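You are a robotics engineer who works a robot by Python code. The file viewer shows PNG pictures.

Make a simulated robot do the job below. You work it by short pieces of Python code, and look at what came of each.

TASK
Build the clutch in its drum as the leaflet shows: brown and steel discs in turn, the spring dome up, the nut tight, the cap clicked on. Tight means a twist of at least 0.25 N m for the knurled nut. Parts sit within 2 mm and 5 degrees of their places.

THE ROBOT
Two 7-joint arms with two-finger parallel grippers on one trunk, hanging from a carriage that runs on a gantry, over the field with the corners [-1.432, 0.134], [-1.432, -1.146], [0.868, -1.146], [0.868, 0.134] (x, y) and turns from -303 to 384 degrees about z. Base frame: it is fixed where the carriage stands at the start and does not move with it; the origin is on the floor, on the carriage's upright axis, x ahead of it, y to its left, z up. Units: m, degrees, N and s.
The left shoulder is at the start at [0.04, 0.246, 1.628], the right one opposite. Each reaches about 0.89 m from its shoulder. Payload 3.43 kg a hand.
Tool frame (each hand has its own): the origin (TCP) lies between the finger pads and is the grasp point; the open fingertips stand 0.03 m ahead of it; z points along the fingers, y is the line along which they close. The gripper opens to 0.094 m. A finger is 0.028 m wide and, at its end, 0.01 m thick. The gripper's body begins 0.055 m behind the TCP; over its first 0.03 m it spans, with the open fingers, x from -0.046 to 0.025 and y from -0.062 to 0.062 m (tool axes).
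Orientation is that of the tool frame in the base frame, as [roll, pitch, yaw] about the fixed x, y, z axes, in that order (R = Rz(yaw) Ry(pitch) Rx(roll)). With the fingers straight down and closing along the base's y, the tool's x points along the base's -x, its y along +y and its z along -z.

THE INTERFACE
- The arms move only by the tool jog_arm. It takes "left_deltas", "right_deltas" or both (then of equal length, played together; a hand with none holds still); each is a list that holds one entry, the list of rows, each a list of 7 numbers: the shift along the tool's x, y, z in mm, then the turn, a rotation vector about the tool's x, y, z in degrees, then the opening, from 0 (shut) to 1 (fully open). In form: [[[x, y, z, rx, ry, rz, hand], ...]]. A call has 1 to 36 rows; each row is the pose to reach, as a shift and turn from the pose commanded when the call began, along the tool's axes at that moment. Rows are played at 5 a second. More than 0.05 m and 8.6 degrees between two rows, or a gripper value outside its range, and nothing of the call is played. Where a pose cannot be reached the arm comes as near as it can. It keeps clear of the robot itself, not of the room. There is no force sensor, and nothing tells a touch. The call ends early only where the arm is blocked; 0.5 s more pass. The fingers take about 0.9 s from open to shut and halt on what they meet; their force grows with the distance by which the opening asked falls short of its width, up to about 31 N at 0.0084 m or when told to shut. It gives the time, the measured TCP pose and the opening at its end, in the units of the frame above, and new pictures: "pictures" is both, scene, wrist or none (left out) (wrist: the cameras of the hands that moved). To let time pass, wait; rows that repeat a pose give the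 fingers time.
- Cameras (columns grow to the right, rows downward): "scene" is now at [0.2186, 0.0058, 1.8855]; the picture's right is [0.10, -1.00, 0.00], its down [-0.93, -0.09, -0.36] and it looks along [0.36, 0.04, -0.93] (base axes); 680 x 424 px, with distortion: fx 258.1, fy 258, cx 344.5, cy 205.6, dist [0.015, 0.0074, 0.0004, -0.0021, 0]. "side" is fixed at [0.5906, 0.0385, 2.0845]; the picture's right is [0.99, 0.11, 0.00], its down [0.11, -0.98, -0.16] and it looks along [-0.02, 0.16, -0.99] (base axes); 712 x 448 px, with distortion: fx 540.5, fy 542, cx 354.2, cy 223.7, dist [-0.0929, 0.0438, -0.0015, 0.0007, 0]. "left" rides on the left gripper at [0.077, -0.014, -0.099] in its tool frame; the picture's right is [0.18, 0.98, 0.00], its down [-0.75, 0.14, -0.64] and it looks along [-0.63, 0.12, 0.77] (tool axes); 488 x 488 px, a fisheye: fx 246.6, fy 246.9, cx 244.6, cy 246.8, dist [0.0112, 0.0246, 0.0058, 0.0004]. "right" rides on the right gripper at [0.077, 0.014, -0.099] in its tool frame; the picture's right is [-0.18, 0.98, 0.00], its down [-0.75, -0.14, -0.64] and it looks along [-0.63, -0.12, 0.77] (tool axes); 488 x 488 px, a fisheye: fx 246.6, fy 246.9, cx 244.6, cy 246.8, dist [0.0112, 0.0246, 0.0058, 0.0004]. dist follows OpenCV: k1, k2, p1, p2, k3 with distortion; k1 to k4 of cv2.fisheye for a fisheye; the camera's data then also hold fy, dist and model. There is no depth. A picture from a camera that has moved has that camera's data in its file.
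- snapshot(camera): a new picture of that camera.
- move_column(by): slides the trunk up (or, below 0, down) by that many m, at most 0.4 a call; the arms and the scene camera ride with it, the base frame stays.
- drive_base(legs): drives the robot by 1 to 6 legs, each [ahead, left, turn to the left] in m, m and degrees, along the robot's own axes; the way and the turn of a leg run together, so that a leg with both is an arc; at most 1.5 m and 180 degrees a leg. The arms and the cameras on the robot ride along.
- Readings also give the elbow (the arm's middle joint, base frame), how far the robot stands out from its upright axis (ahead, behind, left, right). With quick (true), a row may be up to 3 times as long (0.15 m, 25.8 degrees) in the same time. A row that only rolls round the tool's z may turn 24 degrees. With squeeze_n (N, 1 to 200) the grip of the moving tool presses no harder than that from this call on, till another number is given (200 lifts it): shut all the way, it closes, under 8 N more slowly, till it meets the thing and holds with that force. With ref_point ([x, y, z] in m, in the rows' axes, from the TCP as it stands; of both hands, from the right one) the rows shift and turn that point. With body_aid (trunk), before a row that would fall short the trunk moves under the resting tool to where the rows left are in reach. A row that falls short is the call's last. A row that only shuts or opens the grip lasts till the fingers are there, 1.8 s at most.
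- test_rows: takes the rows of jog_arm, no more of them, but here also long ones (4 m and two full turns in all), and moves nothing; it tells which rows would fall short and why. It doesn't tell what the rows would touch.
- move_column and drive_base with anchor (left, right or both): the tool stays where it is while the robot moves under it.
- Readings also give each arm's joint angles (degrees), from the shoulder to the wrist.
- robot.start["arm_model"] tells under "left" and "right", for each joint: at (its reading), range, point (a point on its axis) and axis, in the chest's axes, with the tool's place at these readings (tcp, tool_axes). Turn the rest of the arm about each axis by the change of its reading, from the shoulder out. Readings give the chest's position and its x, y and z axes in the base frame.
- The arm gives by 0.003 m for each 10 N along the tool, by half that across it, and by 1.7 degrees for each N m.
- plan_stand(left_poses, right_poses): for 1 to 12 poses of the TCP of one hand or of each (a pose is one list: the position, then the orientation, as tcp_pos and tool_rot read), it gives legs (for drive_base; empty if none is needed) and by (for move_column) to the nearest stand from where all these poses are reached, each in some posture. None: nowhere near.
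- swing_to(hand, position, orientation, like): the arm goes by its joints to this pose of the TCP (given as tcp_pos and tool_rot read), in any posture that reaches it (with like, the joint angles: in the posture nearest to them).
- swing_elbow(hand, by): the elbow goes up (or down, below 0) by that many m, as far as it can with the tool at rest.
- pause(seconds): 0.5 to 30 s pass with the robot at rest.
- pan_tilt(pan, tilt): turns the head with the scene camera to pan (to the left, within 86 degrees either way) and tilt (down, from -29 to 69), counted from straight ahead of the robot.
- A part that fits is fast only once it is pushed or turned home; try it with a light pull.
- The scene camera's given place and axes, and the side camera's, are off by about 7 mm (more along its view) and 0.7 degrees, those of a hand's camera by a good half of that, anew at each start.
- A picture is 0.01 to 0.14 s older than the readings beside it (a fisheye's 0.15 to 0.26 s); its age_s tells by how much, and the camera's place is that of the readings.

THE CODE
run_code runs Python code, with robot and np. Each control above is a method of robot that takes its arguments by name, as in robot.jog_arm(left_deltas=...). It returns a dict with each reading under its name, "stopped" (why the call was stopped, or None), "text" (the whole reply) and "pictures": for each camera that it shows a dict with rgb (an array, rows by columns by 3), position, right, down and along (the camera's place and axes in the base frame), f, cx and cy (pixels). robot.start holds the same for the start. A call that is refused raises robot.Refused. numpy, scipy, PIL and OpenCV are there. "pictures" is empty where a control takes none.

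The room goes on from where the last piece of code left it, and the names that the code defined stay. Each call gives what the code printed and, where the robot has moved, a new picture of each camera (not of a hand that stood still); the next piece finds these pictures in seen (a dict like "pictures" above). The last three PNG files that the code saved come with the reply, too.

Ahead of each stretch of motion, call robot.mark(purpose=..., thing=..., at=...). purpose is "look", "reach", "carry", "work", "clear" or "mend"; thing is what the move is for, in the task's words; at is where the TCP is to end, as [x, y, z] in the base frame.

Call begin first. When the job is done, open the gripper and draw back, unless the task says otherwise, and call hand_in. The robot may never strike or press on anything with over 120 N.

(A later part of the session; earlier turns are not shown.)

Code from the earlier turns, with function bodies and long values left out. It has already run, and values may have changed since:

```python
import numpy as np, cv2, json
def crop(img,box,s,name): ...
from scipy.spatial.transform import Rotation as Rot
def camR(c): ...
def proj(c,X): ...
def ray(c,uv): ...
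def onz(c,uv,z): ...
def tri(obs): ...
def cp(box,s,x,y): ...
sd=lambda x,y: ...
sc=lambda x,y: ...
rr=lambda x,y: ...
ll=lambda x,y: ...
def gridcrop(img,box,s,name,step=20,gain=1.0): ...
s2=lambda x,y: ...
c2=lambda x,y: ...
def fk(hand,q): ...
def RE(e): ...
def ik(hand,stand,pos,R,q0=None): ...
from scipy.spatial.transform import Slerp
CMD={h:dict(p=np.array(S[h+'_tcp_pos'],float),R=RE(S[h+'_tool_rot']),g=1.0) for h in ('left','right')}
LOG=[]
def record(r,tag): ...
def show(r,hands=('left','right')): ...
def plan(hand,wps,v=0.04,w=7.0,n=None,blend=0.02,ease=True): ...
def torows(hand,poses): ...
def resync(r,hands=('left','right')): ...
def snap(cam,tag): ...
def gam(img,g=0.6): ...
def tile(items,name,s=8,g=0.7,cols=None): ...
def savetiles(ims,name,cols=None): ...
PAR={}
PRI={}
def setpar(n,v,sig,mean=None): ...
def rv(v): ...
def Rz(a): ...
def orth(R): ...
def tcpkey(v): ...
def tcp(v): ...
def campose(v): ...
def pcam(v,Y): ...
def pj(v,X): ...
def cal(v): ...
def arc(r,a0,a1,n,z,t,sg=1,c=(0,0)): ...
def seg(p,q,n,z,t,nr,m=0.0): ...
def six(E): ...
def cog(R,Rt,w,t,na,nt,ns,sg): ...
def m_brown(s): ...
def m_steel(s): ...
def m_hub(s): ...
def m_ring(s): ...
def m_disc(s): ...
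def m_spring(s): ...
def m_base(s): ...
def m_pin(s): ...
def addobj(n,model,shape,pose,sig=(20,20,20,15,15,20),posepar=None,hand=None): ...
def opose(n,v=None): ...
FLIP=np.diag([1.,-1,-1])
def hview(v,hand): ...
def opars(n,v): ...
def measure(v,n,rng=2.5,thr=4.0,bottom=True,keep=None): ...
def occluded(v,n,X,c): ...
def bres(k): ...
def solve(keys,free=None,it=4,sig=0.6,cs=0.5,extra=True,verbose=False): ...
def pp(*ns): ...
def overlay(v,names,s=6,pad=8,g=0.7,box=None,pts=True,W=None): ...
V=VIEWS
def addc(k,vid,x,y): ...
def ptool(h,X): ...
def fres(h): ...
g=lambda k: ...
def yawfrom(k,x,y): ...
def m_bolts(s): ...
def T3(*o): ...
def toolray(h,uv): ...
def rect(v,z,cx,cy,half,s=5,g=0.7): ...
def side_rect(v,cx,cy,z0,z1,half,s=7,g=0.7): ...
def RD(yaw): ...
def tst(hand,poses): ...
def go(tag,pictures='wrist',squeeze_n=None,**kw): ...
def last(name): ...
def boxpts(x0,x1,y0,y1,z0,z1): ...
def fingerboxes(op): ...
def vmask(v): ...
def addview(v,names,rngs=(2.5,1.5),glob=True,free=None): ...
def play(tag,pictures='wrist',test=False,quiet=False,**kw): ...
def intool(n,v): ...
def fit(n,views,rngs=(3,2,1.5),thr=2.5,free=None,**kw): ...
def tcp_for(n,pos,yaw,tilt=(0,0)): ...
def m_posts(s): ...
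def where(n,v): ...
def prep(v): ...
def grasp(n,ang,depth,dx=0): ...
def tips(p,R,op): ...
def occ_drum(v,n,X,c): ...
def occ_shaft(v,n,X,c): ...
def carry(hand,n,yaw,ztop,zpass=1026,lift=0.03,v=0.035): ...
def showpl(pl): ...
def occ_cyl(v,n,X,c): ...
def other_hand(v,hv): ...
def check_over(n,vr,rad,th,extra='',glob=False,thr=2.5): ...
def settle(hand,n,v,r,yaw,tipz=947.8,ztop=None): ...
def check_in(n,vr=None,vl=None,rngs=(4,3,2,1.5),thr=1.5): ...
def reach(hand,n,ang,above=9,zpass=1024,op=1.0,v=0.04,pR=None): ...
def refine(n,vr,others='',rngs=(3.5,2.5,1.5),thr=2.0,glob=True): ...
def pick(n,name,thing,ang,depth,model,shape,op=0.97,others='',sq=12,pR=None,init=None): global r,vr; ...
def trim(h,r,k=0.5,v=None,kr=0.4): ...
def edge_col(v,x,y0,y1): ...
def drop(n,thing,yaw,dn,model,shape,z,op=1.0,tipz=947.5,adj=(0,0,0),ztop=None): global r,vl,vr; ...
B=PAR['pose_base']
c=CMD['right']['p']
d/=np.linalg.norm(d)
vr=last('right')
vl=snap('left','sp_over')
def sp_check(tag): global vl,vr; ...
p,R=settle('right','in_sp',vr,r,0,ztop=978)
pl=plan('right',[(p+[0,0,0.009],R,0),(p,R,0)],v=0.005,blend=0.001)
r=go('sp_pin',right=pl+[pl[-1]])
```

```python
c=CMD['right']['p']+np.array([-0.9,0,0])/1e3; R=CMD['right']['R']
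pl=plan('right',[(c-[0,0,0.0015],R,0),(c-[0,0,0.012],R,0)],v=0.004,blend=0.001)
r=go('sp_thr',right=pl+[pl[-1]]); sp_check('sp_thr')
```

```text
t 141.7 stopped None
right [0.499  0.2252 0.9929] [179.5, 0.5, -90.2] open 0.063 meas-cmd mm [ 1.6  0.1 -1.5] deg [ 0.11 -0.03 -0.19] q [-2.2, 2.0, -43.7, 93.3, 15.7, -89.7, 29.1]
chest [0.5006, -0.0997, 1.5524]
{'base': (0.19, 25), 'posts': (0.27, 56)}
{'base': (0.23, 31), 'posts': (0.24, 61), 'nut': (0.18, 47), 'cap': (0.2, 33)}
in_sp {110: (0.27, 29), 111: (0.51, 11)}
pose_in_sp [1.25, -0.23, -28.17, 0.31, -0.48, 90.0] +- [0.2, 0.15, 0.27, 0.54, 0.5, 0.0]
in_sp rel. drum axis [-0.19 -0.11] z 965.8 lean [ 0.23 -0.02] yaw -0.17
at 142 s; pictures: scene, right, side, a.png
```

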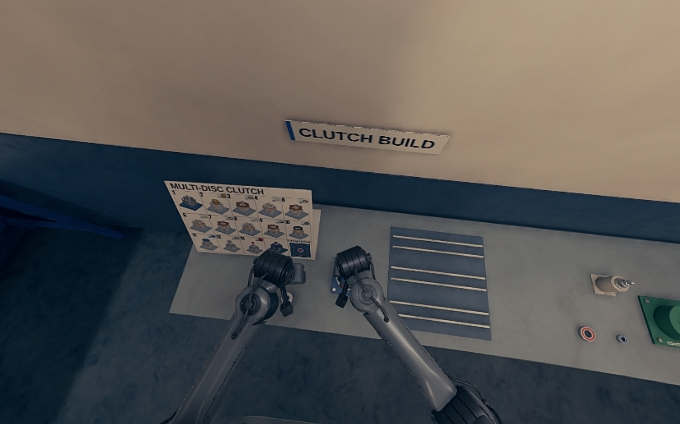

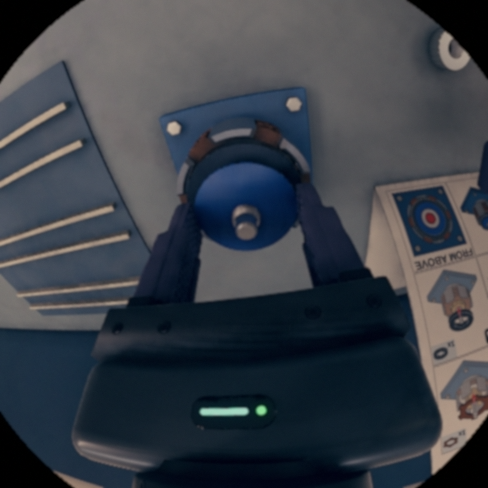

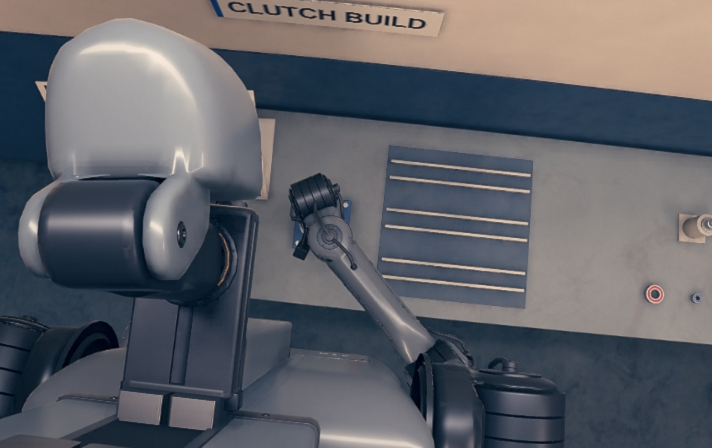

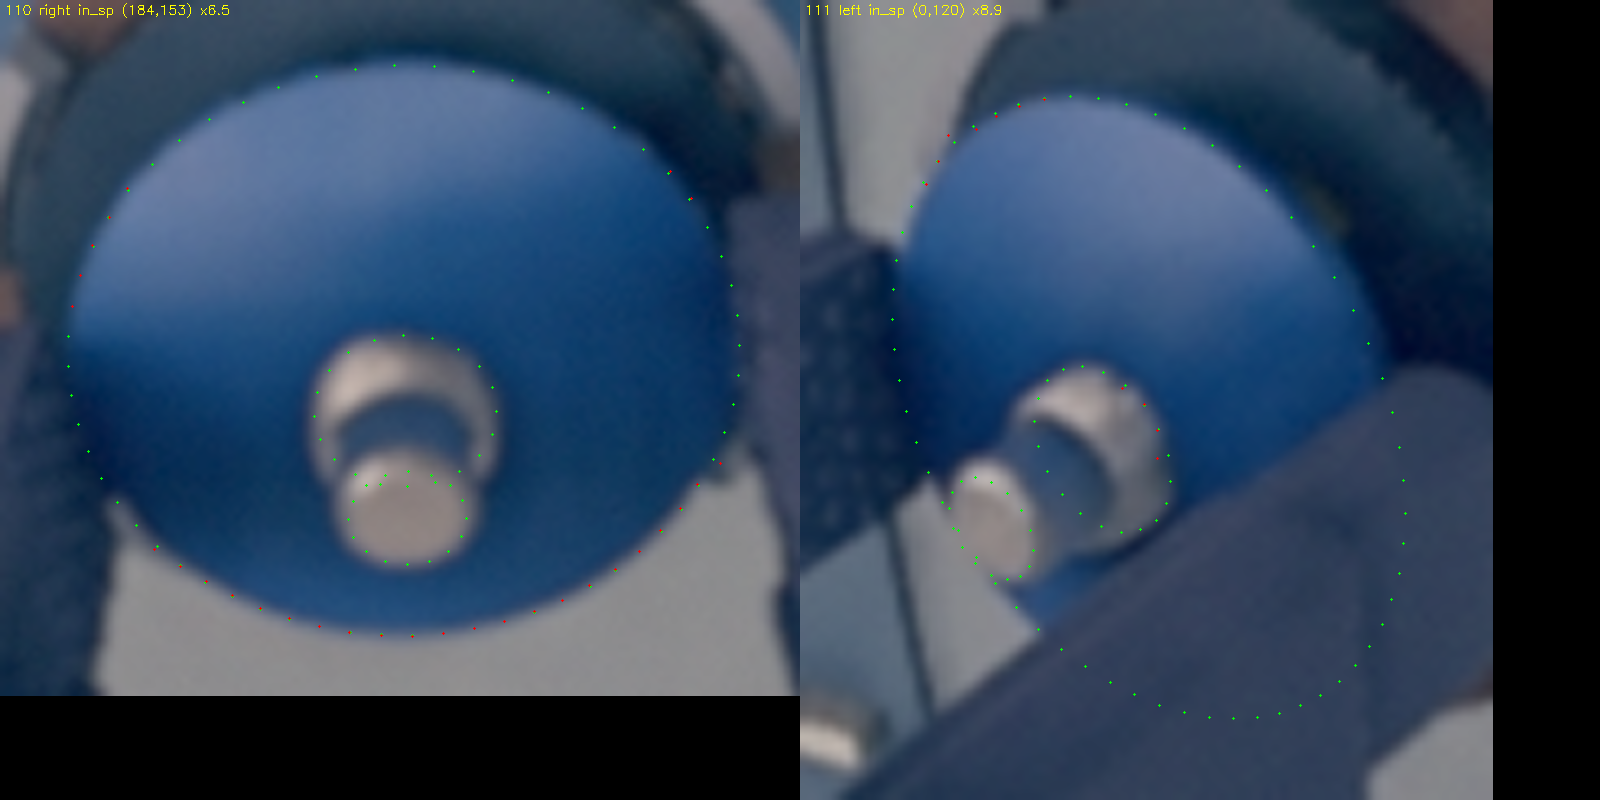

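```python
c=CMD['right']['p']; R=CMD['right']['R']
robot.mark(purpose='carry',thing='spring',at=list(c-[0,0,0.0128]))
pl=plan('right',[(c-[0,0,0.0128],R,0)],v=0.005,blend=0)
r=go('sp_rel',right=pl+[(pl[-1][0],R,0.8),(pl[-1][0],R,0.8)])
B=PAR['pose_base']
addobj('d_sp',m_spring,'s_spring',[B[0],B[1],952.5,0,0,0],sig=(.5,.5,5,3,3,1e-6))
vr,vl=check_in('d_sp',rngs=(3,2,1.5))
setpar('pose_d_k',[B[0],B[1],950,0,0,0],(.7,.7,5,3,3,2))
pp('pose_nut','s_nut','pose_cap','s_cap')
```

```text
t 143.4 stopped None
right [0.4987 0.2258 0.9819] [179.6, 0.4, -90.2] open 0.075 meas-cmd mm [1.3 0.7 0.3] deg [ 0.01 -0.13 -0.19] q [-2.3, 1.4, -43.2, 91.2, 15.5, -87.9, 28.9]
chest [0.5005, -0.0996, 1.5524]
d_sp {113: (0.2, 40), 114: (0.25, 17)}
pose_d_sp [498.38, 224.33, 953.51, 1.13, -0.08, 0.0] +- [0.11, 0.16, 0.27, 0.6, 0.6, 0.0]
pose_nut [297.91, 130.98, 894.78, 0.0, 0.0, 0.0] +- [0.2, 0.21, 0.45, 0.0, 0.0, 0.0]
s_nut [8.41, 18.78, 16.46] +- [0.03, 0.04, 0.29]
pose_cap [195.75, 182.4, 893.34, 0.0, 0.0, 0.0] +- [0.31, 0.28, 0.5, 0.0, 0.0, 0.0]
s_cap [10.73, 13.4] +- [0.04, 0.13]
at 143 s; pictures: scene, right, side, b.png
```

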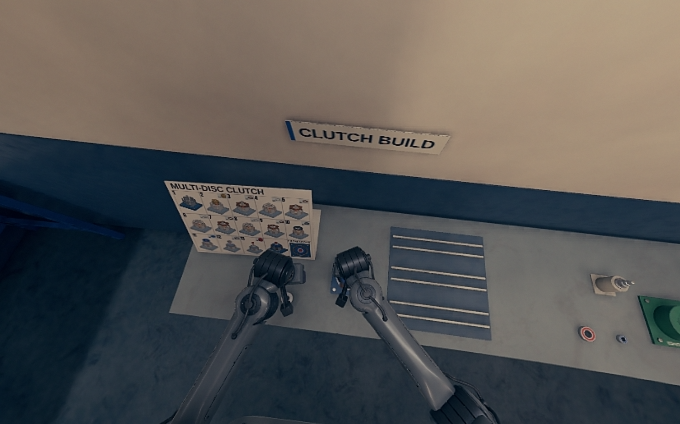

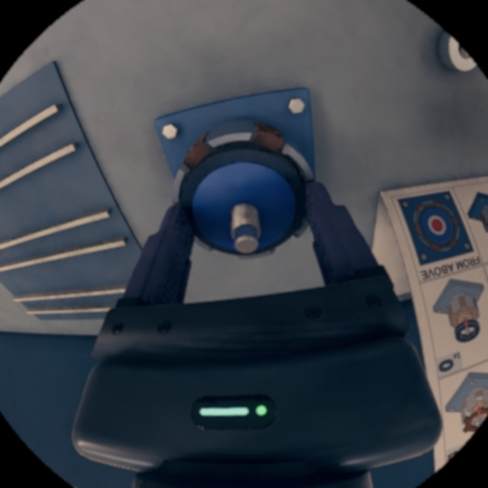

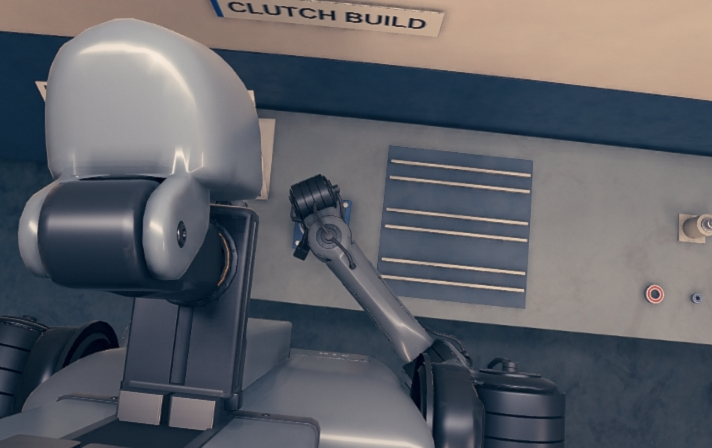

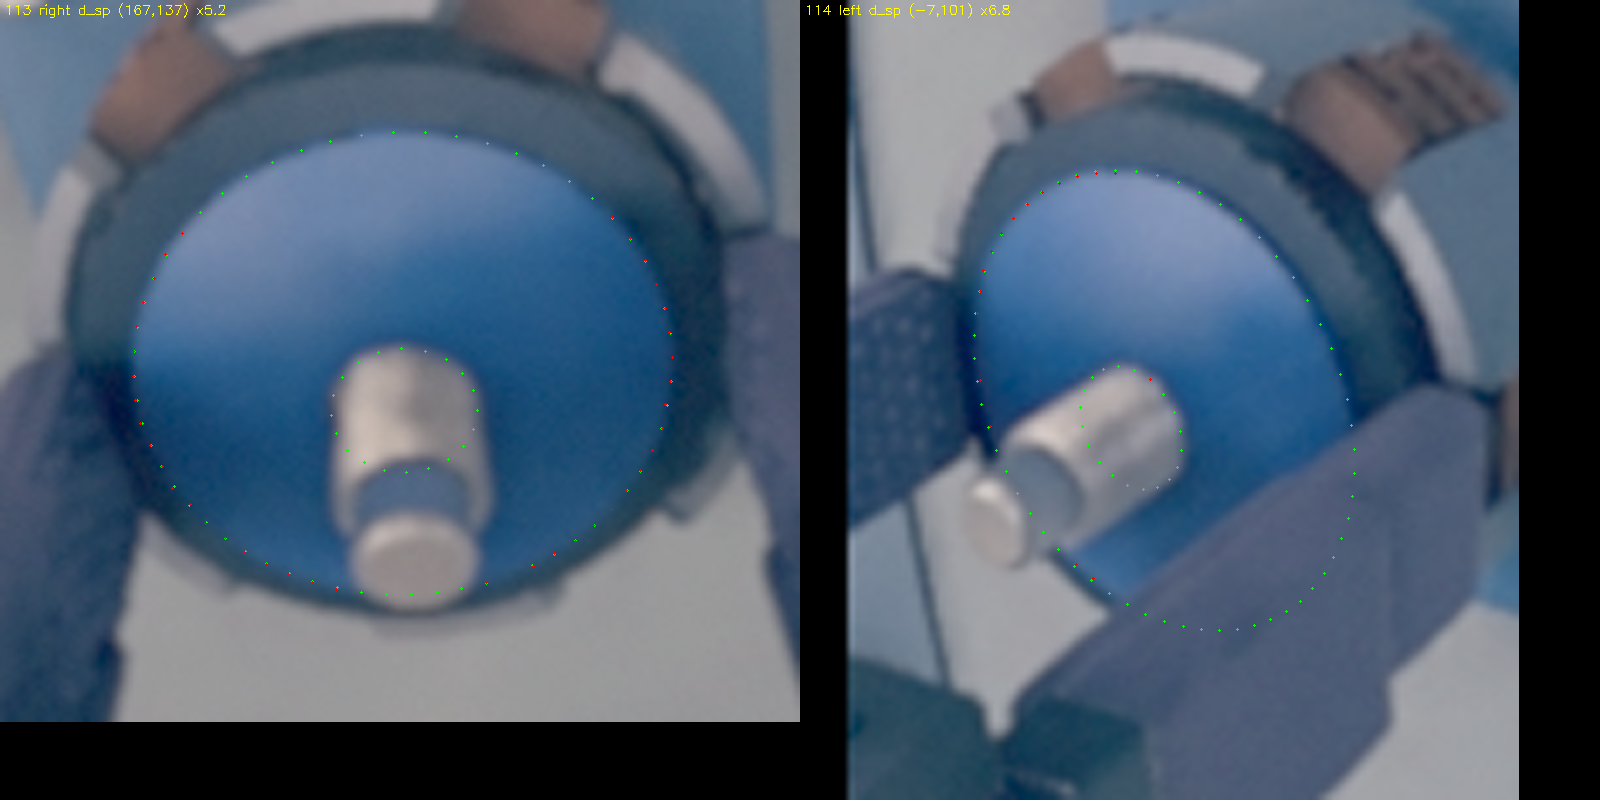

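```python
B=PAR['pose_base']
ring=np.array([[B[0]+rr_*np.cos(a),B[1]+rr_*np.sin(a),z] for a in np.arange(0,6.28,.3) for rr_,z in ((47,930),(25,975),(12,1000))])
m=vmask(V[10]); best=[]
for x in (700,720,740):
  for y in (180,220,260):
    for z in (1000,1030,1050):
      for yaw in (-30,-45,-60,-70,-80,-90,-100):
        R=RD(yaw); u=ptool('right',(ring-[x,y,z])@R); ui=np.clip(np.round(u).astype(int),0,487)
        best.append((float(round(m[ui[:,1],ui[:,0]].mean(),2)),round(np.ptp(u[:,0])*np.ptp(u[:,1])),x,y,z,yaw))
print(sorted(best,reverse=True)[:12])
print([b for b in sorted(best,reverse=True) if b[2]>=720][:8])
```

```text
[(1.0, 7179, 700, 260, 1030, -60), (1.0, 7150, 700, 220, 1030, -70), (1.0, 7089, 700, 260, 1050, -70), (1.0, 7051, 700, 220, 1050, -80), (1.0, 6956, 700, 180, 1030, -80), (1.0, 6858, 700, 180, 1050, -90), (1.0, 6690, 720, 220, 1030, -70), (1.0, 6633, 720, 260, 1030, -60), (1.0, 6585, 720, 180, 1030, -80), (1.0, 6367, 700, 260, 1050, -60), (1.0, 6340, 700, 220, 1050, -70), (1.0, 6192, 700, 180, 1050, -80)]
[(1.0, 6690, 720, 220, 1030, -70), (1.0, 6633, 720, 260, 1030, -60), (1.0, 6585, 720, 180, 1030, -80), (1.0, 5982, 720, 220, 1050, -70), (1.0, 5935, 720, 260, 1050, -60), (1.0, 5899, 720, 180, 1050, -80), (1.0, 5633, 740, 220, 1050, -70), (1.0, 5608, 740, 180, 1050, -80)]
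at 143 s; pictures: none, as the robot has not moved
```

```python
import inspect
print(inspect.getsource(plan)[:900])
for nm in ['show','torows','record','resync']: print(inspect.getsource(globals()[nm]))
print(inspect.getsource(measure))
vl=snap('left','now'); prep(vl); vs=robot.snapshot(camera='scene')['pictures']['scene']
savetiles([cv2.resize(vl['rgb'],None,fx=1.7,fy=1.7,interpolation=cv2.INTER_CUBIC),cv2.resize(vs['rgb'],None,fx=1.7,fy=1.7,interpolation=cv2.INTER_CUBIC)],'a.png')
print(LOG[-1]['r']['text'])
```

```text
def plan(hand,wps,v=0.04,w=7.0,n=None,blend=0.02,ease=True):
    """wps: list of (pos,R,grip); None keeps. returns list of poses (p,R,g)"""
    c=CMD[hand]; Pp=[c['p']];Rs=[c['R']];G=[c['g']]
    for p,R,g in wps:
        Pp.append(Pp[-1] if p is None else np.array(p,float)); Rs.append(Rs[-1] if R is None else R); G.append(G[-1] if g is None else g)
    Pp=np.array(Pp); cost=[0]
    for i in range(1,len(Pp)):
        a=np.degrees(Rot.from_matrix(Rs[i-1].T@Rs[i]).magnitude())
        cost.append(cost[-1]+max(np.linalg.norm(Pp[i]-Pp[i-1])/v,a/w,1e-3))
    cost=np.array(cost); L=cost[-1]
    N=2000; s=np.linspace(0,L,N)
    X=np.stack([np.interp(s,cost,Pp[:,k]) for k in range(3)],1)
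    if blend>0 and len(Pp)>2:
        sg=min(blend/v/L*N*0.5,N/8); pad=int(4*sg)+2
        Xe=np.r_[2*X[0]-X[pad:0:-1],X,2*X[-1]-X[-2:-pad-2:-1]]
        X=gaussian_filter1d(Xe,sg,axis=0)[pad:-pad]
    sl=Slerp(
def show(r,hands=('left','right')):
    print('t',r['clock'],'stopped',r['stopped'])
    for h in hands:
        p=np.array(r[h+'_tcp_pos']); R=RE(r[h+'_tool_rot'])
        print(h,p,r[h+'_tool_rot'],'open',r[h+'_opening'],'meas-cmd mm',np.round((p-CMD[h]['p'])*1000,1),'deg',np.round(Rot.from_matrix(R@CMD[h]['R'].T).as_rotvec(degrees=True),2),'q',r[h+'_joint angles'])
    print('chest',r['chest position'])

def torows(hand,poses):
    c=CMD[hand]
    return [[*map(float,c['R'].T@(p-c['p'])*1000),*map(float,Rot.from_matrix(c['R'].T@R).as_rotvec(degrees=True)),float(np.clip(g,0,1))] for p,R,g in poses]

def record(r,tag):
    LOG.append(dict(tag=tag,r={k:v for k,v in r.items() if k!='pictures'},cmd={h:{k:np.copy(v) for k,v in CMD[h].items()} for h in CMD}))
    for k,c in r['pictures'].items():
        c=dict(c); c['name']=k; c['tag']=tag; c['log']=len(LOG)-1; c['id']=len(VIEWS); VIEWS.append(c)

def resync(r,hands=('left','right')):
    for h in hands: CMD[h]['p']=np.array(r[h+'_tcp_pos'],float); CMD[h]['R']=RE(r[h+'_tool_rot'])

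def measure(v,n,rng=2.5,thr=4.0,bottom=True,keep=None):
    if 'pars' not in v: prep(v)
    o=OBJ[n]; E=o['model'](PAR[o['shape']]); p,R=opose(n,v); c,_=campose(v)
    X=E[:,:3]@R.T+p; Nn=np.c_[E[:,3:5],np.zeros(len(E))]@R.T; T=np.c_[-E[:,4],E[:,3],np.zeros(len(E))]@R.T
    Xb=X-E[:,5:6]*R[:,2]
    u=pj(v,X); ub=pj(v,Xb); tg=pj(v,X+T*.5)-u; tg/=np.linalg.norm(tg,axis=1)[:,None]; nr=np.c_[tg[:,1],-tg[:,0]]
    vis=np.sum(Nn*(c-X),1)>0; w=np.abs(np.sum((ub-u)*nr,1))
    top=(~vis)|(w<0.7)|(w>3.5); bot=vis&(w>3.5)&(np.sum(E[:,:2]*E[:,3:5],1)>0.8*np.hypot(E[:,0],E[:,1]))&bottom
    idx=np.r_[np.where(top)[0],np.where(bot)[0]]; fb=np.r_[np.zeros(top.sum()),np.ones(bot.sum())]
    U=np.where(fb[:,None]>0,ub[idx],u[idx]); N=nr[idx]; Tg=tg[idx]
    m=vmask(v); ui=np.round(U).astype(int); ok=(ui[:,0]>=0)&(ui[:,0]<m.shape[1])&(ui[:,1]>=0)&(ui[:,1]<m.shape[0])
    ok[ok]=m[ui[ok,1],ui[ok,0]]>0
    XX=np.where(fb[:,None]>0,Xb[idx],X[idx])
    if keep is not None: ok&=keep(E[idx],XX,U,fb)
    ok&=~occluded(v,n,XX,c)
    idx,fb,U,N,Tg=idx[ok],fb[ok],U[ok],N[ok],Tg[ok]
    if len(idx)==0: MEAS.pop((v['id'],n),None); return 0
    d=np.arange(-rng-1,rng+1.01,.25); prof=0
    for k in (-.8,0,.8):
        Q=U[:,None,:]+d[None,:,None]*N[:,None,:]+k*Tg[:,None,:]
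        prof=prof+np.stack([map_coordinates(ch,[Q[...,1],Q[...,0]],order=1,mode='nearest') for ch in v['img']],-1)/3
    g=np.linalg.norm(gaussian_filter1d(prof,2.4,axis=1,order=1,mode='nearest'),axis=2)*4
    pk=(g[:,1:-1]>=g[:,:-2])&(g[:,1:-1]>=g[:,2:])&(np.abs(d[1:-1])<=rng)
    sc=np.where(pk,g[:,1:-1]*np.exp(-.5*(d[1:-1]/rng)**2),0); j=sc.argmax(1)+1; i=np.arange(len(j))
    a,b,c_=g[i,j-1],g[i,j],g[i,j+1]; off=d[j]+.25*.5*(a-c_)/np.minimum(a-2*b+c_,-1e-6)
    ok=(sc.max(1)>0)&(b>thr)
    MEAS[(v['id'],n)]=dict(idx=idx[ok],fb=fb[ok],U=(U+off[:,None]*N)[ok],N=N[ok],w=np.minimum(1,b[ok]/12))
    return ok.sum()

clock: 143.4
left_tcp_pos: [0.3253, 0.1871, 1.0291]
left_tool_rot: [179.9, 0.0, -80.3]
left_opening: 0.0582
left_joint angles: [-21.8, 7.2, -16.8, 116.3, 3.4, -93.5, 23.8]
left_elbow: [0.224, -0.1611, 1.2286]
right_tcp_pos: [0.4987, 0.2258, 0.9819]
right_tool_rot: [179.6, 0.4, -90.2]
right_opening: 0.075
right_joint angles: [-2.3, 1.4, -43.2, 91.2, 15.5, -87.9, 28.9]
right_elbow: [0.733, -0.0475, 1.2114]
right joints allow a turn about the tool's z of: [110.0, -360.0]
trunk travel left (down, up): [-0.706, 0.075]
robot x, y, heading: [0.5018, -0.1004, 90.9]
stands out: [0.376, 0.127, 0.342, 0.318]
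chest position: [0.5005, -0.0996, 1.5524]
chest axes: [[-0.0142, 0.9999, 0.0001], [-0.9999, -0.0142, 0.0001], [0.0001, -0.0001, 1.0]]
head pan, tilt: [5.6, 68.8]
at 143 s; pictures: none, as the robot has not moved
```

```python
import os
print(os.getcwd(), os.listdir('.')[:20])
savetiles([cv2.resize(vl['rgb'],None,fx=1.5,fy=1.5,interpolation=cv2.INTER_CUBIC),cv2.resize(vs['rgb'],None,fx=1.5,fy=1.5,interpolation=cv2.INTER_CUBIC)],'c.png')
```

```text
/workdir/runs/start0 ['now.json', '.link', '.new', 'a.png', '.mark', 'c.png', '.shown', 'printed.txt', 'pics', 'b.png']
at 143 s; pictures: none, as the robot has not moved
```

View /workdir/runs/start0/c.png

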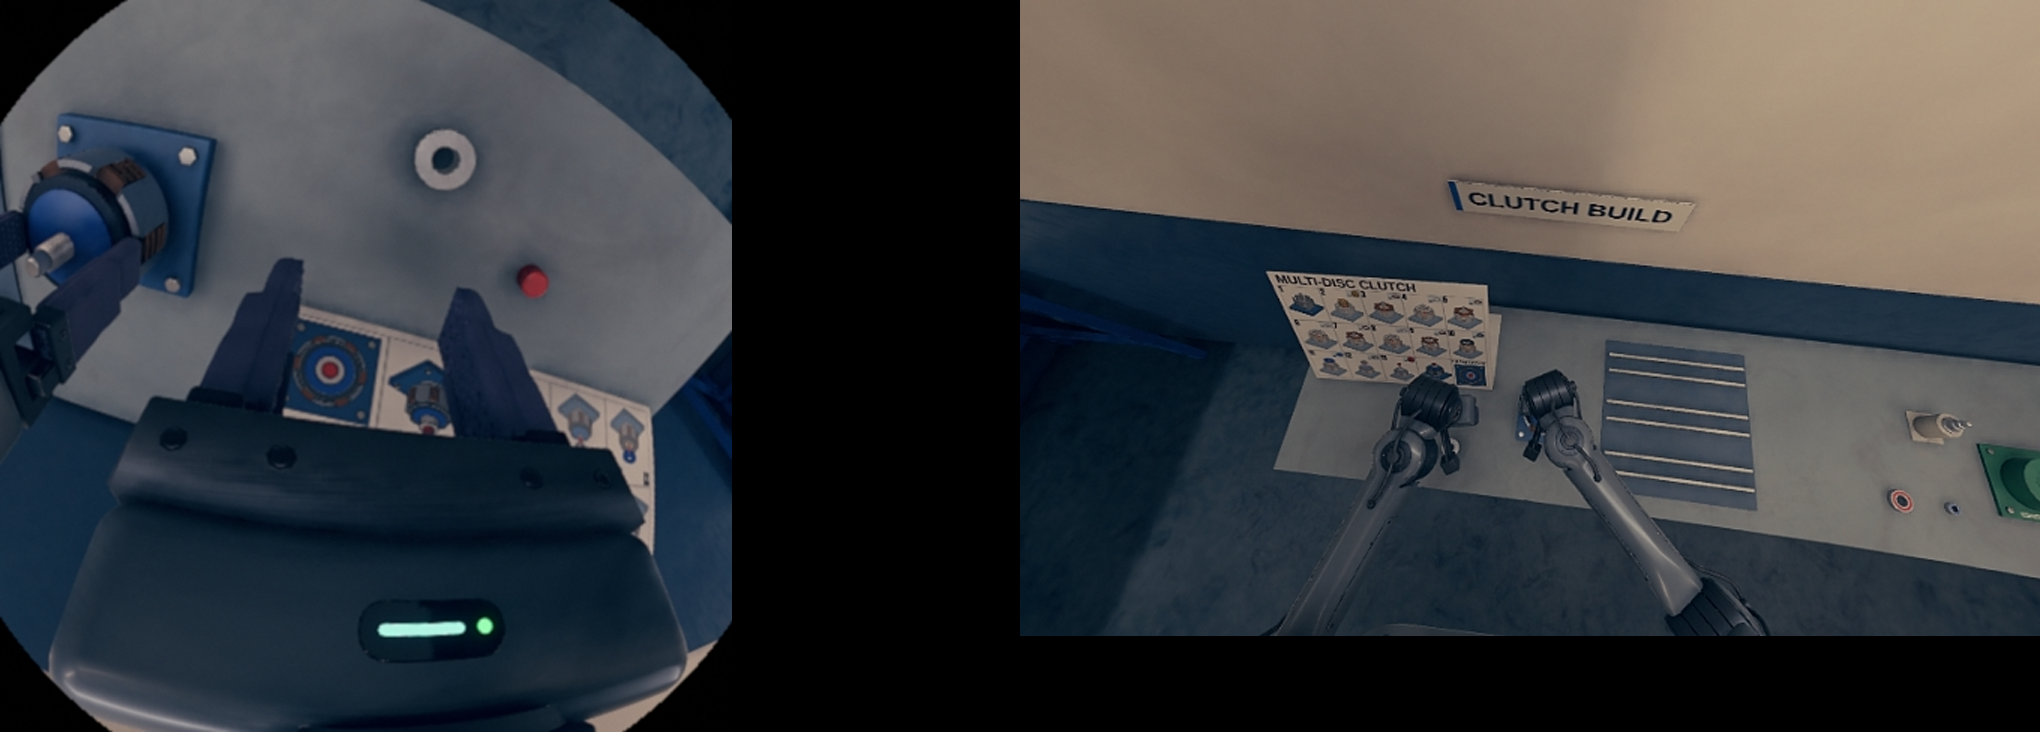

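```python
c=CMD['right']['p'].copy(); R0=CMD['right']['R']; R1=RD(-70); sl=Slerp([0,1],Rot.from_matrix([R0,R1]))
pe=np.array([0.72,0.22,1.03])
pl=plan('right',[(np.r_[c[:2],1.03],R0,None),(np.array([0.58,0.223,1.032]),sl(0.35).as_matrix(),None),(pe,R1,None)],v=0.035,blend=0.012)
showpl(pl)
robot.mark(purpose='clear',thing='spring',at=list(pe))
r=go('clear_sp',right=pl+[pl[-1]])
vr=last('right'); vl=snap('left','sp_free'); prep(vl)
print(addview(vl,'base posts nut cap')); print(addview(vr,'base posts',rngs=(3,2,1.5)))
fit('d_sp',[vl,vr],thr=1.5,bottom=False)
savetiles([overlay(vl,['d_sp','pin'],W=800,pad=25,g=0.6),overlay(vr,['d_sp','pin'],W=800,pad=25,g=0.6)],'a.png')
B=PAR['pose_base']
savetiles([side_rect(vl,B[0],B[1],930,1000,40,s=10),side_rect(vr,B[0],B[1],930,1000,40,s=10)],'b.png')
```

```text
[497. 225. 989.] r=1 [179.   0. -90.] 0.8
[ 497.  225. 1013.] r=1 [179.   0. -90.] 0.8
[ 515.  225. 1030.] r=17 [180.   0. -89.] 0.8
[ 550.  224. 1031.] r=52 [180.   0. -86.] 0.8
[ 585.  223. 1032.] r=87 [180.   0. -83.] 0.8
[ 620.  222. 1031.] r=122 [180.   0. -79.] 0.8
[ 655.  221. 1031.] r=157 [180.   0. -76.] 0.8
[ 689.  221. 1030.] r=191 [180.   0. -73.] 0.8
[ 712.  220. 1030.] r=215 [180.   0. -71.] 0.8
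[ 720.  220. 1030.] r=222 [-180.    0.  -70.] 0.8
t 145.9 stopped None
right [0.7223 0.2178 1.0284] [-180.0, 0.2, -70.0] open 0.075 meas-cmd mm [ 2.3 -2.2 -1.6] deg [0.19 0.07 0.  ] q [-19.9, 2.5, -5.8, 114.3, 6.0, -94.1, -18.9]
chest [0.5006, -0.0997, 1.552]
{'base': (0.25, 31), 'posts': (0.29, 81), 'nut': (0.14, 47), 'cap': (0.25, 33)}
{'base': (0.32, 25), 'posts': (0.47, 79)}
d_sp {117: (0.12, 33), 116: (0.51, 38)}
pose_d_sp [498.14, 224.35, 953.37, 0.53, -0.77, 0.0] +- [0.21, 0.16, 0.16, 0.53, 0.53, 0.0]
at 146 s; pictures: scene, right, side, a.png, b.png
```

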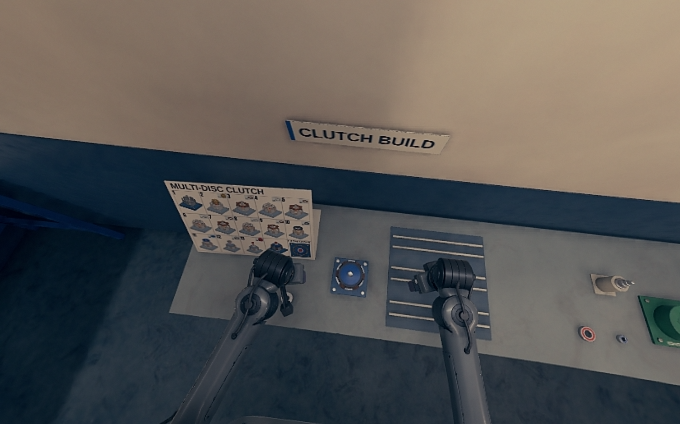

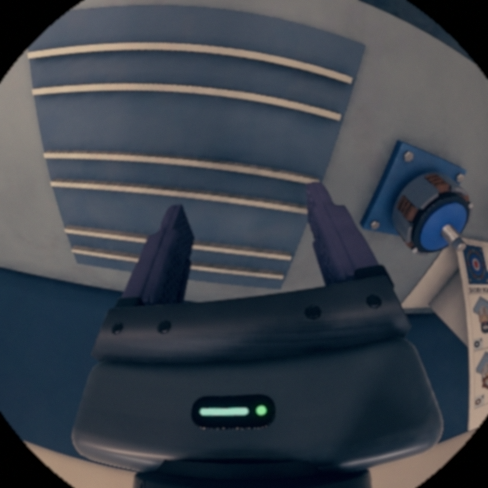

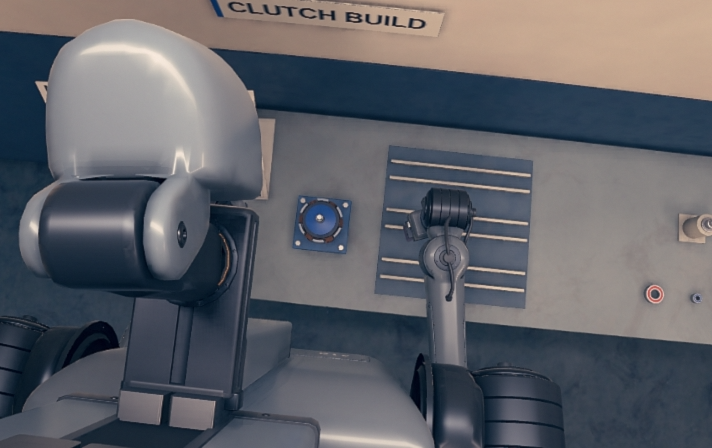

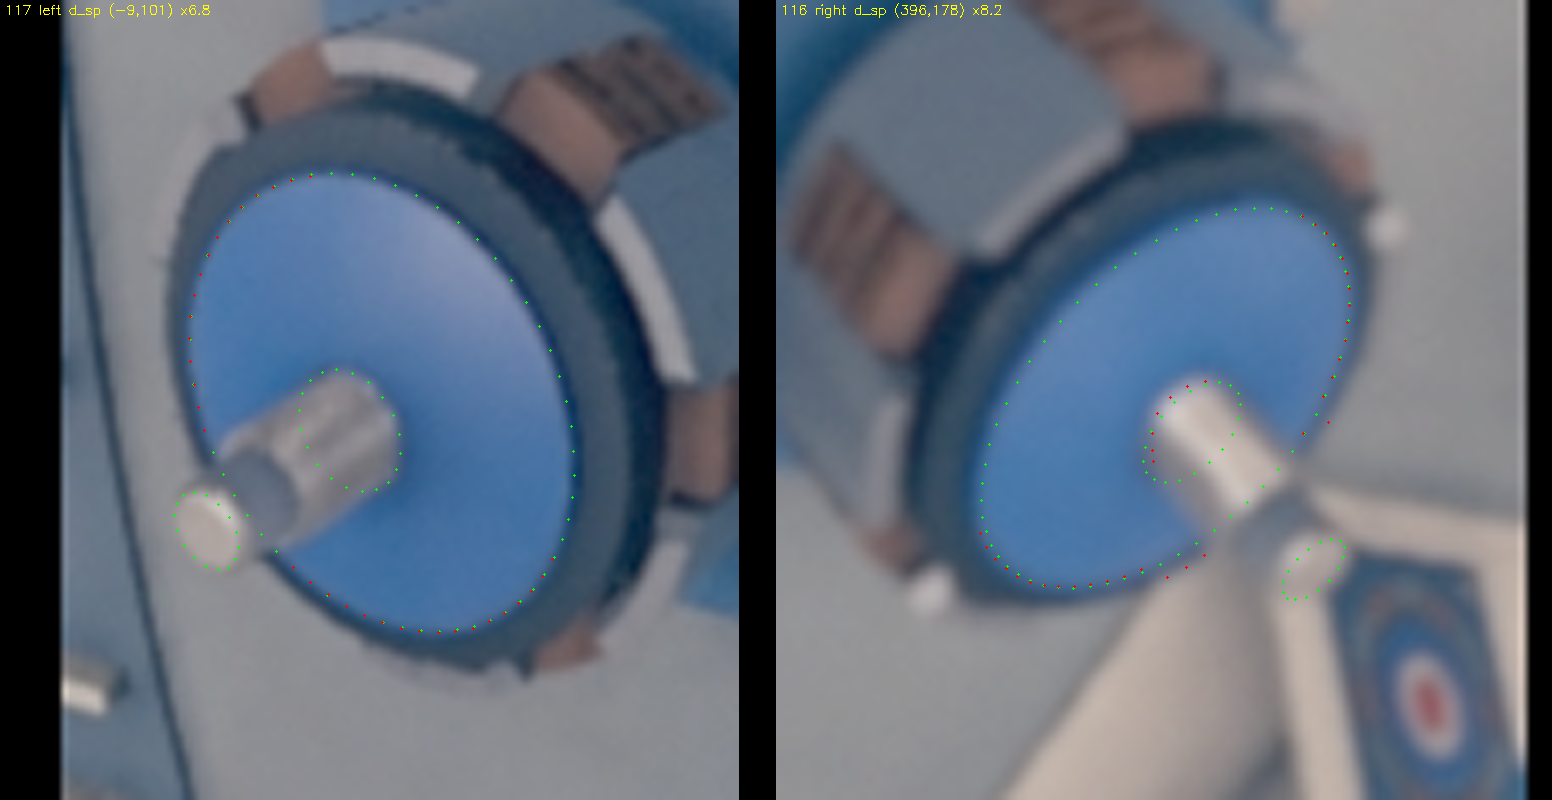

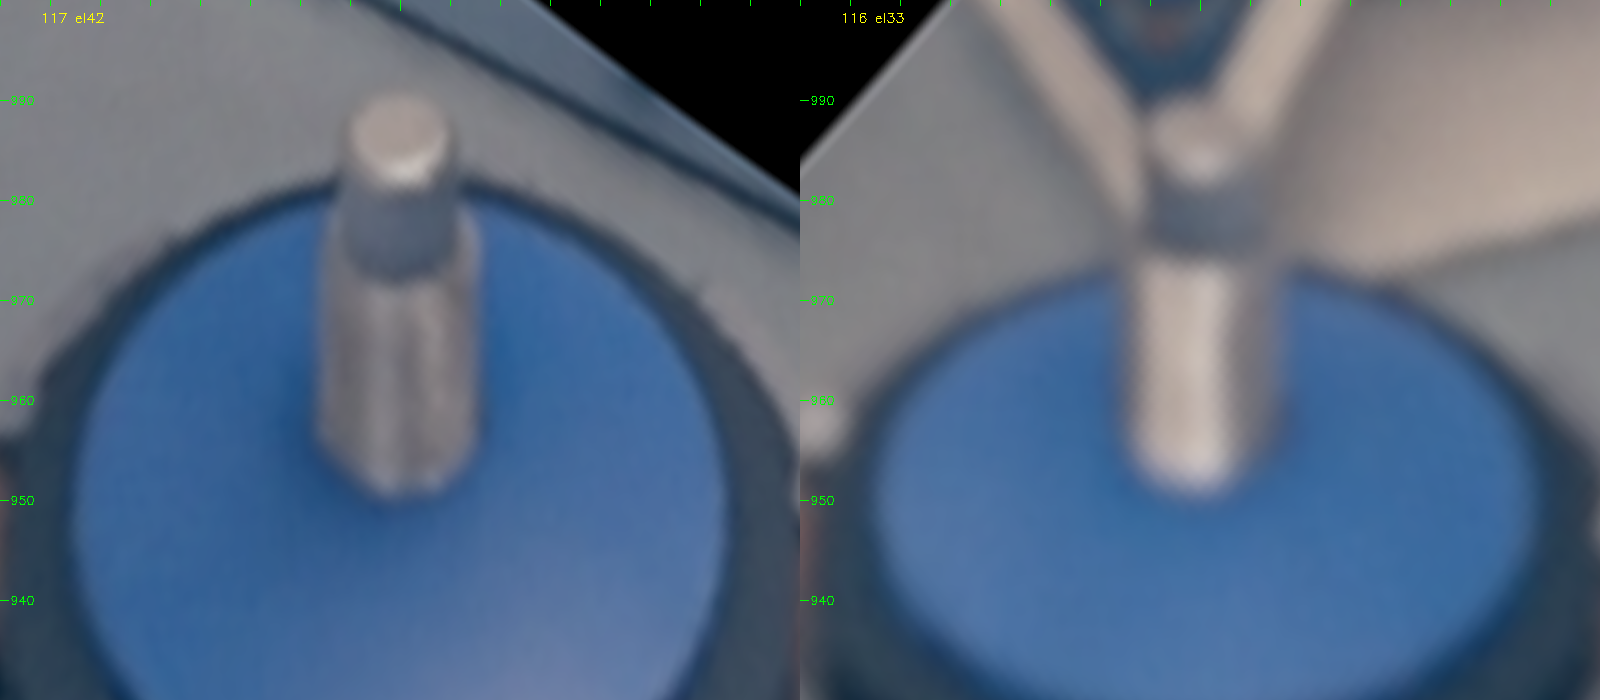

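```python
rl=LOG[-1]['r']
trim('left',rl,1.0,vl)
N=PAR['pose_nut']; c=CMD['left']['p'].copy(); R0=CMD['left']['R']; R1=RD(-25); sl=Slerp([0,1],Rot.from_matrix([R0,R1]))
pe=np.array([N[0],N[1],918.0])/1e3
pl=plan('left',[(pe+[0,0,0.035],sl(0.85).as_matrix(),0.62),(pe,R1,0.62)],v=0.022,blend=0.014)
showpl(pl)
robot.mark(purpose='reach',thing='knurled nut',at=[pe[0],pe[1],0.912])
r=go('to_nut',left=pl+[pl[-1]])
vl=last('left')
for rng in (3.5,2.5,1.5):
    measure(vl,'nut',rng,thr=2.0); res=solve([(vl['id'],'nut')],free=[tcpkey(vl)],it=2,cs=0.6,extra=False)
print(res); pp(tcpkey(vl)); print('in tool',np.round(intool('nut',vl),2), 'tcp',np.round(tcp(vl)[0],1))
savetiles([overlay(vl,['nut'],W=900,pad=40,g=0.6)],'a.png')
```

```text
[ 324.  185. 1027.] r=178 [180.  -0. -79.] 0.62
[ 322.  180. 1020.] r=181 [180.  -0. -75.] 0.62
[ 318.  172. 1010.] r=187 [180.  -0. -68.] 0.62
[314. 164. 999.] r=193 [180.  -0. -61.] 0.62
[310. 156. 987.] r=199 [180.  -0. -55.] 0.62
[306. 148. 976.] r=206 [180.  -0. -48.] 0.62
[302. 140. 965.] r=213 [180.  -0. -41.] 0.62
[299. 133. 953.] r=219 [180.  -0. -34.] 0.62
[298. 131. 935.] r=220 [180.  -0. -29.] 0.62
[298. 131. 922.] r=220 [180.  -0. -26.] 0.62
[298. 131. 918.] r=220 [180.   0. -25.] 0.62
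t 148.7 stopped None
left [0.299  0.1314 0.9188] [-179.7, -0.2, -25.0] open 0.0582 meas-cmd mm [1.1 0.4 0.8] deg [ 0.19 -0.31  0.  ] q [-29.3, -1.6, -9.5, 102.3, 19.2, -72.4, 53.3]
chest [0.5005, -0.0997, 1.5521]
{(118, 'nut'): 0.46359587707054356}
tcp_left_62 [-0.93, 0.45, -0.0, 0.0, 0.0, -0.0] +- [0.2, 0.1, 0.33, 0.12, 0.12, 0.12]
in tool [  0.18  -1.12 -24.02  -0.3    0.2   25.  ] tcp [298.1 132.  918.8]
at 149 s; pictures: scene, left, side, a.png
```

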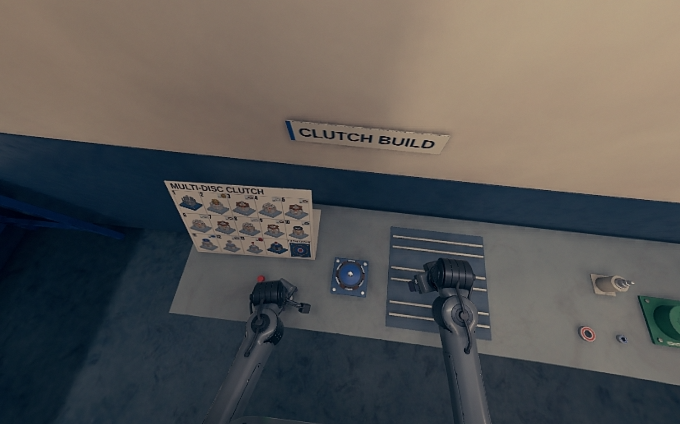

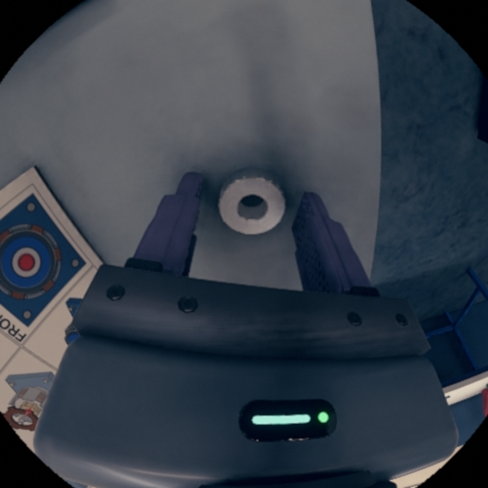

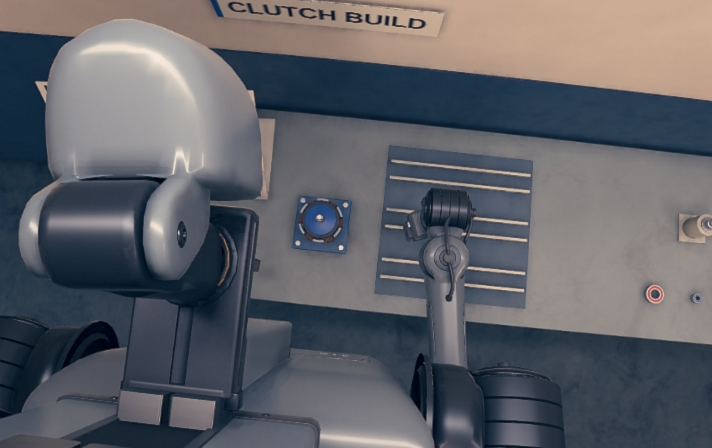

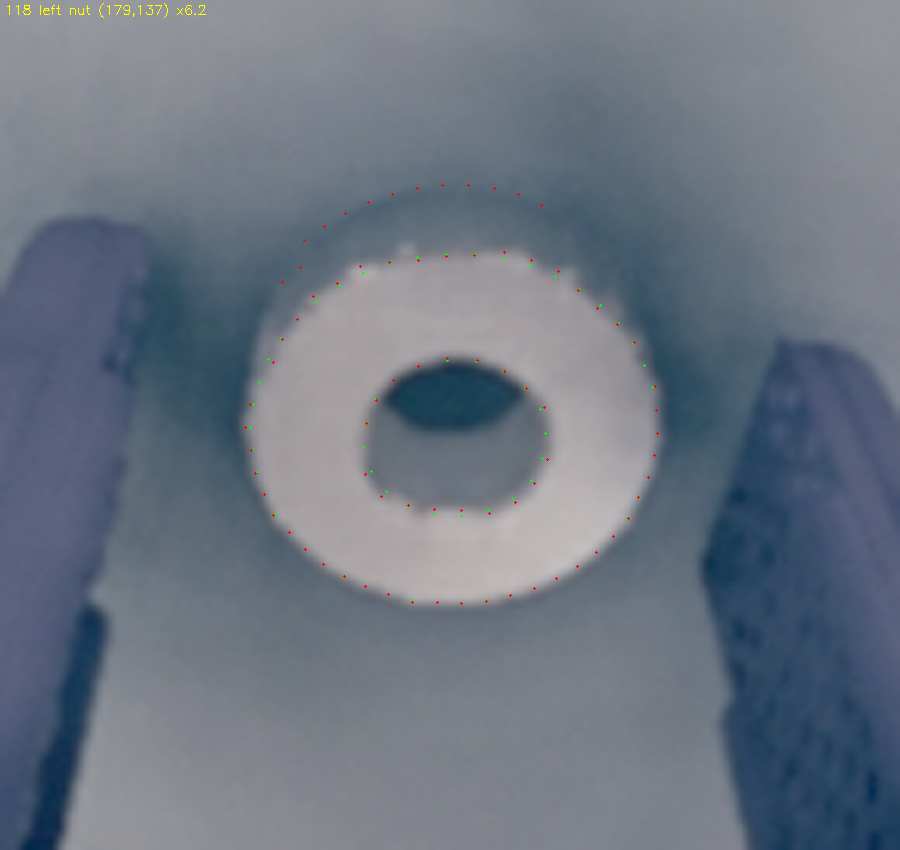

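```python
trim('left',r,1.0,vl)
pe=np.array([N[0],N[1],912.3])/1e3; R1=RD(-25)
robot.mark(purpose='reach',thing='knurled nut',at=list(pe))
pl=plan('left',[(pe,R1,0.56)],v=0.007)+[(pe,R1,0.0)]
r=go('grip_nut',left=pl,squeeze_n=20)
vl=last('left')
q=intool('nut',vl); q[1]=0; q[3:5]=0; print(q)
addobj('in_nut',m_ring,'s_nut',q,sig=(3,3,3,3,3,0.01),hand='left')
fit('in_nut',[vl],thr=2.0)
savetiles([overlay(vl,['in_nut'],W=900,pad=40,g=0.6)],'a.png')
```

```text
t 150.4 stopped None
left [0.2972 0.1296 0.912 ] [-179.9, 0.2, -25.1] open 0.0375 meas-cmd mm [-0.7 -1.4 -0.3] deg [ 0.18  0.14 -0.1 ] q [-29.0, -1.5, -9.6, 100.8, 19.4, -71.2, 53.4]
chest [0.5006, -0.0997, 1.5521]
[ 1.26538565e-03  0.00000000e+00 -1.71873916e+01  0.00000000e+00
  0.00000000e+00  2.51001745e+01]
in_nut {119: (0.45, 61)}
pose_in_nut [0.29, -0.2, -16.66, 0.65, 1.27, 25.1] +- [0.38, 0.13, 0.66, 0.83, 0.75, 0.01]
at 150 s; pictures: scene, left, side, a.png
```

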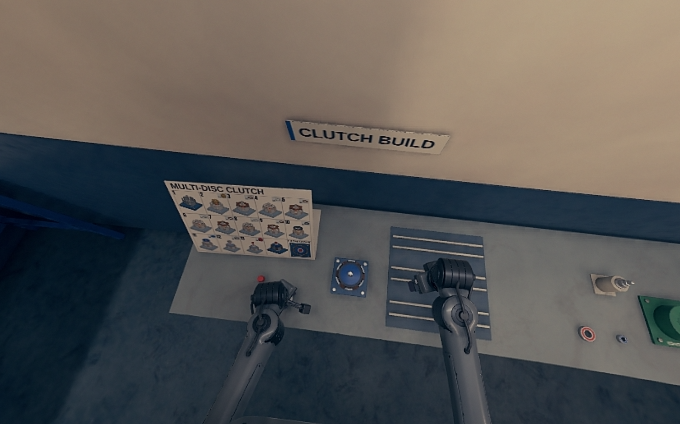

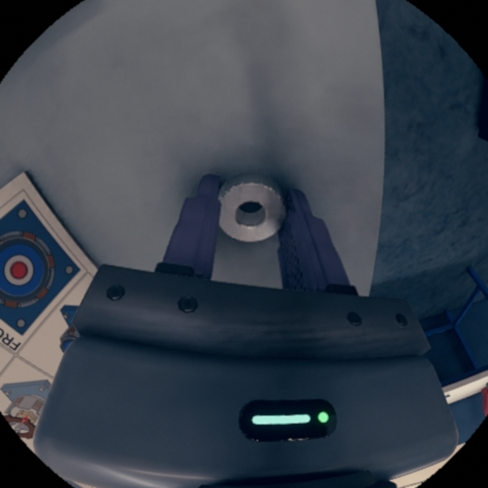

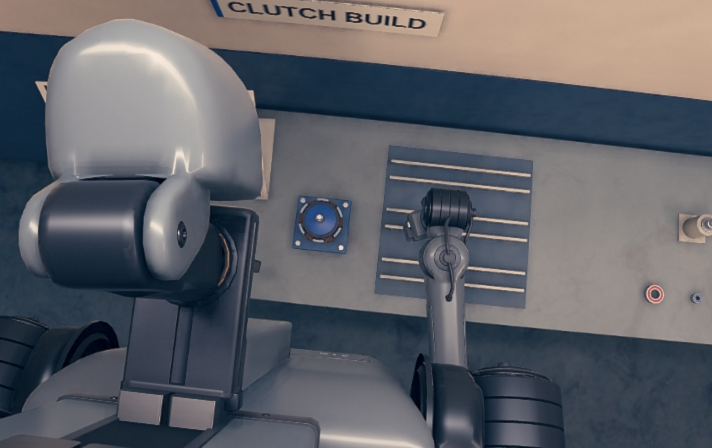

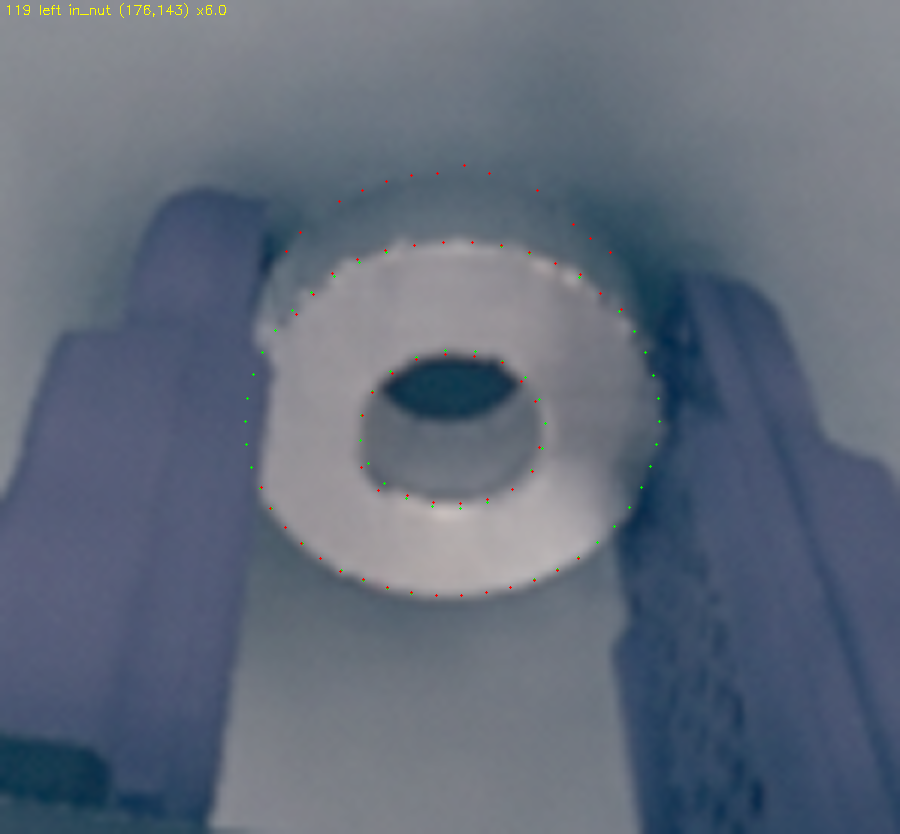

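```python
PRI['pose_in_nut']=(np.array([0,0,-17.1,0.1,-0.1,25.1]),np.array([1,1,0.5,0.3,0.3,0.01])); fit('in_nut',[vl],thr=2.0,bottom=False)
trim('left',r,0.5)
B=PAR['pose_base']; q=PAR['pose_in_nut']
Y0=28.0; R1=RD(Y0); F=R1@FLIP
pe=np.array([B[0],B[1],1023.5])-F@np.r_[q[:2],0]; pe/=1e3
c=CMD['left']['p'].copy(); R0=CMD['left']['R']; sl=Slerp([0,1],Rot.from_matrix([R0,R1])); d=np.r_[c[:2]-pe[:2],0]; L=np.linalg.norm(d); d/=L
w=[(c+[0,0,0.015],R0,0),(np.r_[(pe+d*0.12)[:2],1.008],sl(0.55).as_matrix(),0),(np.r_[(pe+d*0.055)[:2],1.031],sl(0.85).as_matrix(),0),(np.r_[pe[:2],1.031],R1,0),(pe,R1,0)]
pl=plan('left',w,v=0.033,blend=0.016)
showpl(pl)
# dry test including the later stroke
tp=pl+[(pe-[0,0,0.012],R1,0)]+[(pe-[0,0,0.012+0.001*k],RD(Y0-22*k),0) for k in range(1,16)]
print(len(tp)); play('t',left=tp,test=True)
```

```text
in_nut {119: (0.46, 48)}
pose_in_nut [0.38, -0.09, -16.44, 0.08, 0.16, 25.1] +- [0.23, 0.12, 0.36, 0.29, 0.27, 0.01]
[298. 131. 919.] r=221 [-180.    0.  -25.] 0.0
[308. 135. 936.] r=210 [-180.    0.  -22.] 0.0
[329. 145. 955.] r=186 [-180.    0.  -15.] 0.0
[351. 155. 975.] r=162 [-180.    0.   -8.] 0.0
[373. 166. 994.] r=138 [-180.    0.   -1.] 0.0
[ 396.  176. 1011.] r=112 [-180.    0.    6.] 0.0
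[ 422.  189. 1021.] r=84 [-180.    0.   13.] 0.0
[ 448.  201. 1030.] r=55 [-180.    0.   20.] 0.0
[ 477.  215. 1031.] r=23 [-180.    0.   25.] 0.0
[ 495.  223. 1028.] r=3 [180.   0.  28.] 0.0
[ 497.  224. 1024.] r=0 [180.   0.  28.] 0.0
27
left hand would fall short: row 23, 24 (row 23: joint 5, 7 at its end (1 is at the shoulder); short by 0.001 m and 31.0 degrees; another posture of the arm reaches the last pose; with body_aid the robot looks for a place from which the rows are in reach)
at 150 s; pictures: scene, side
```

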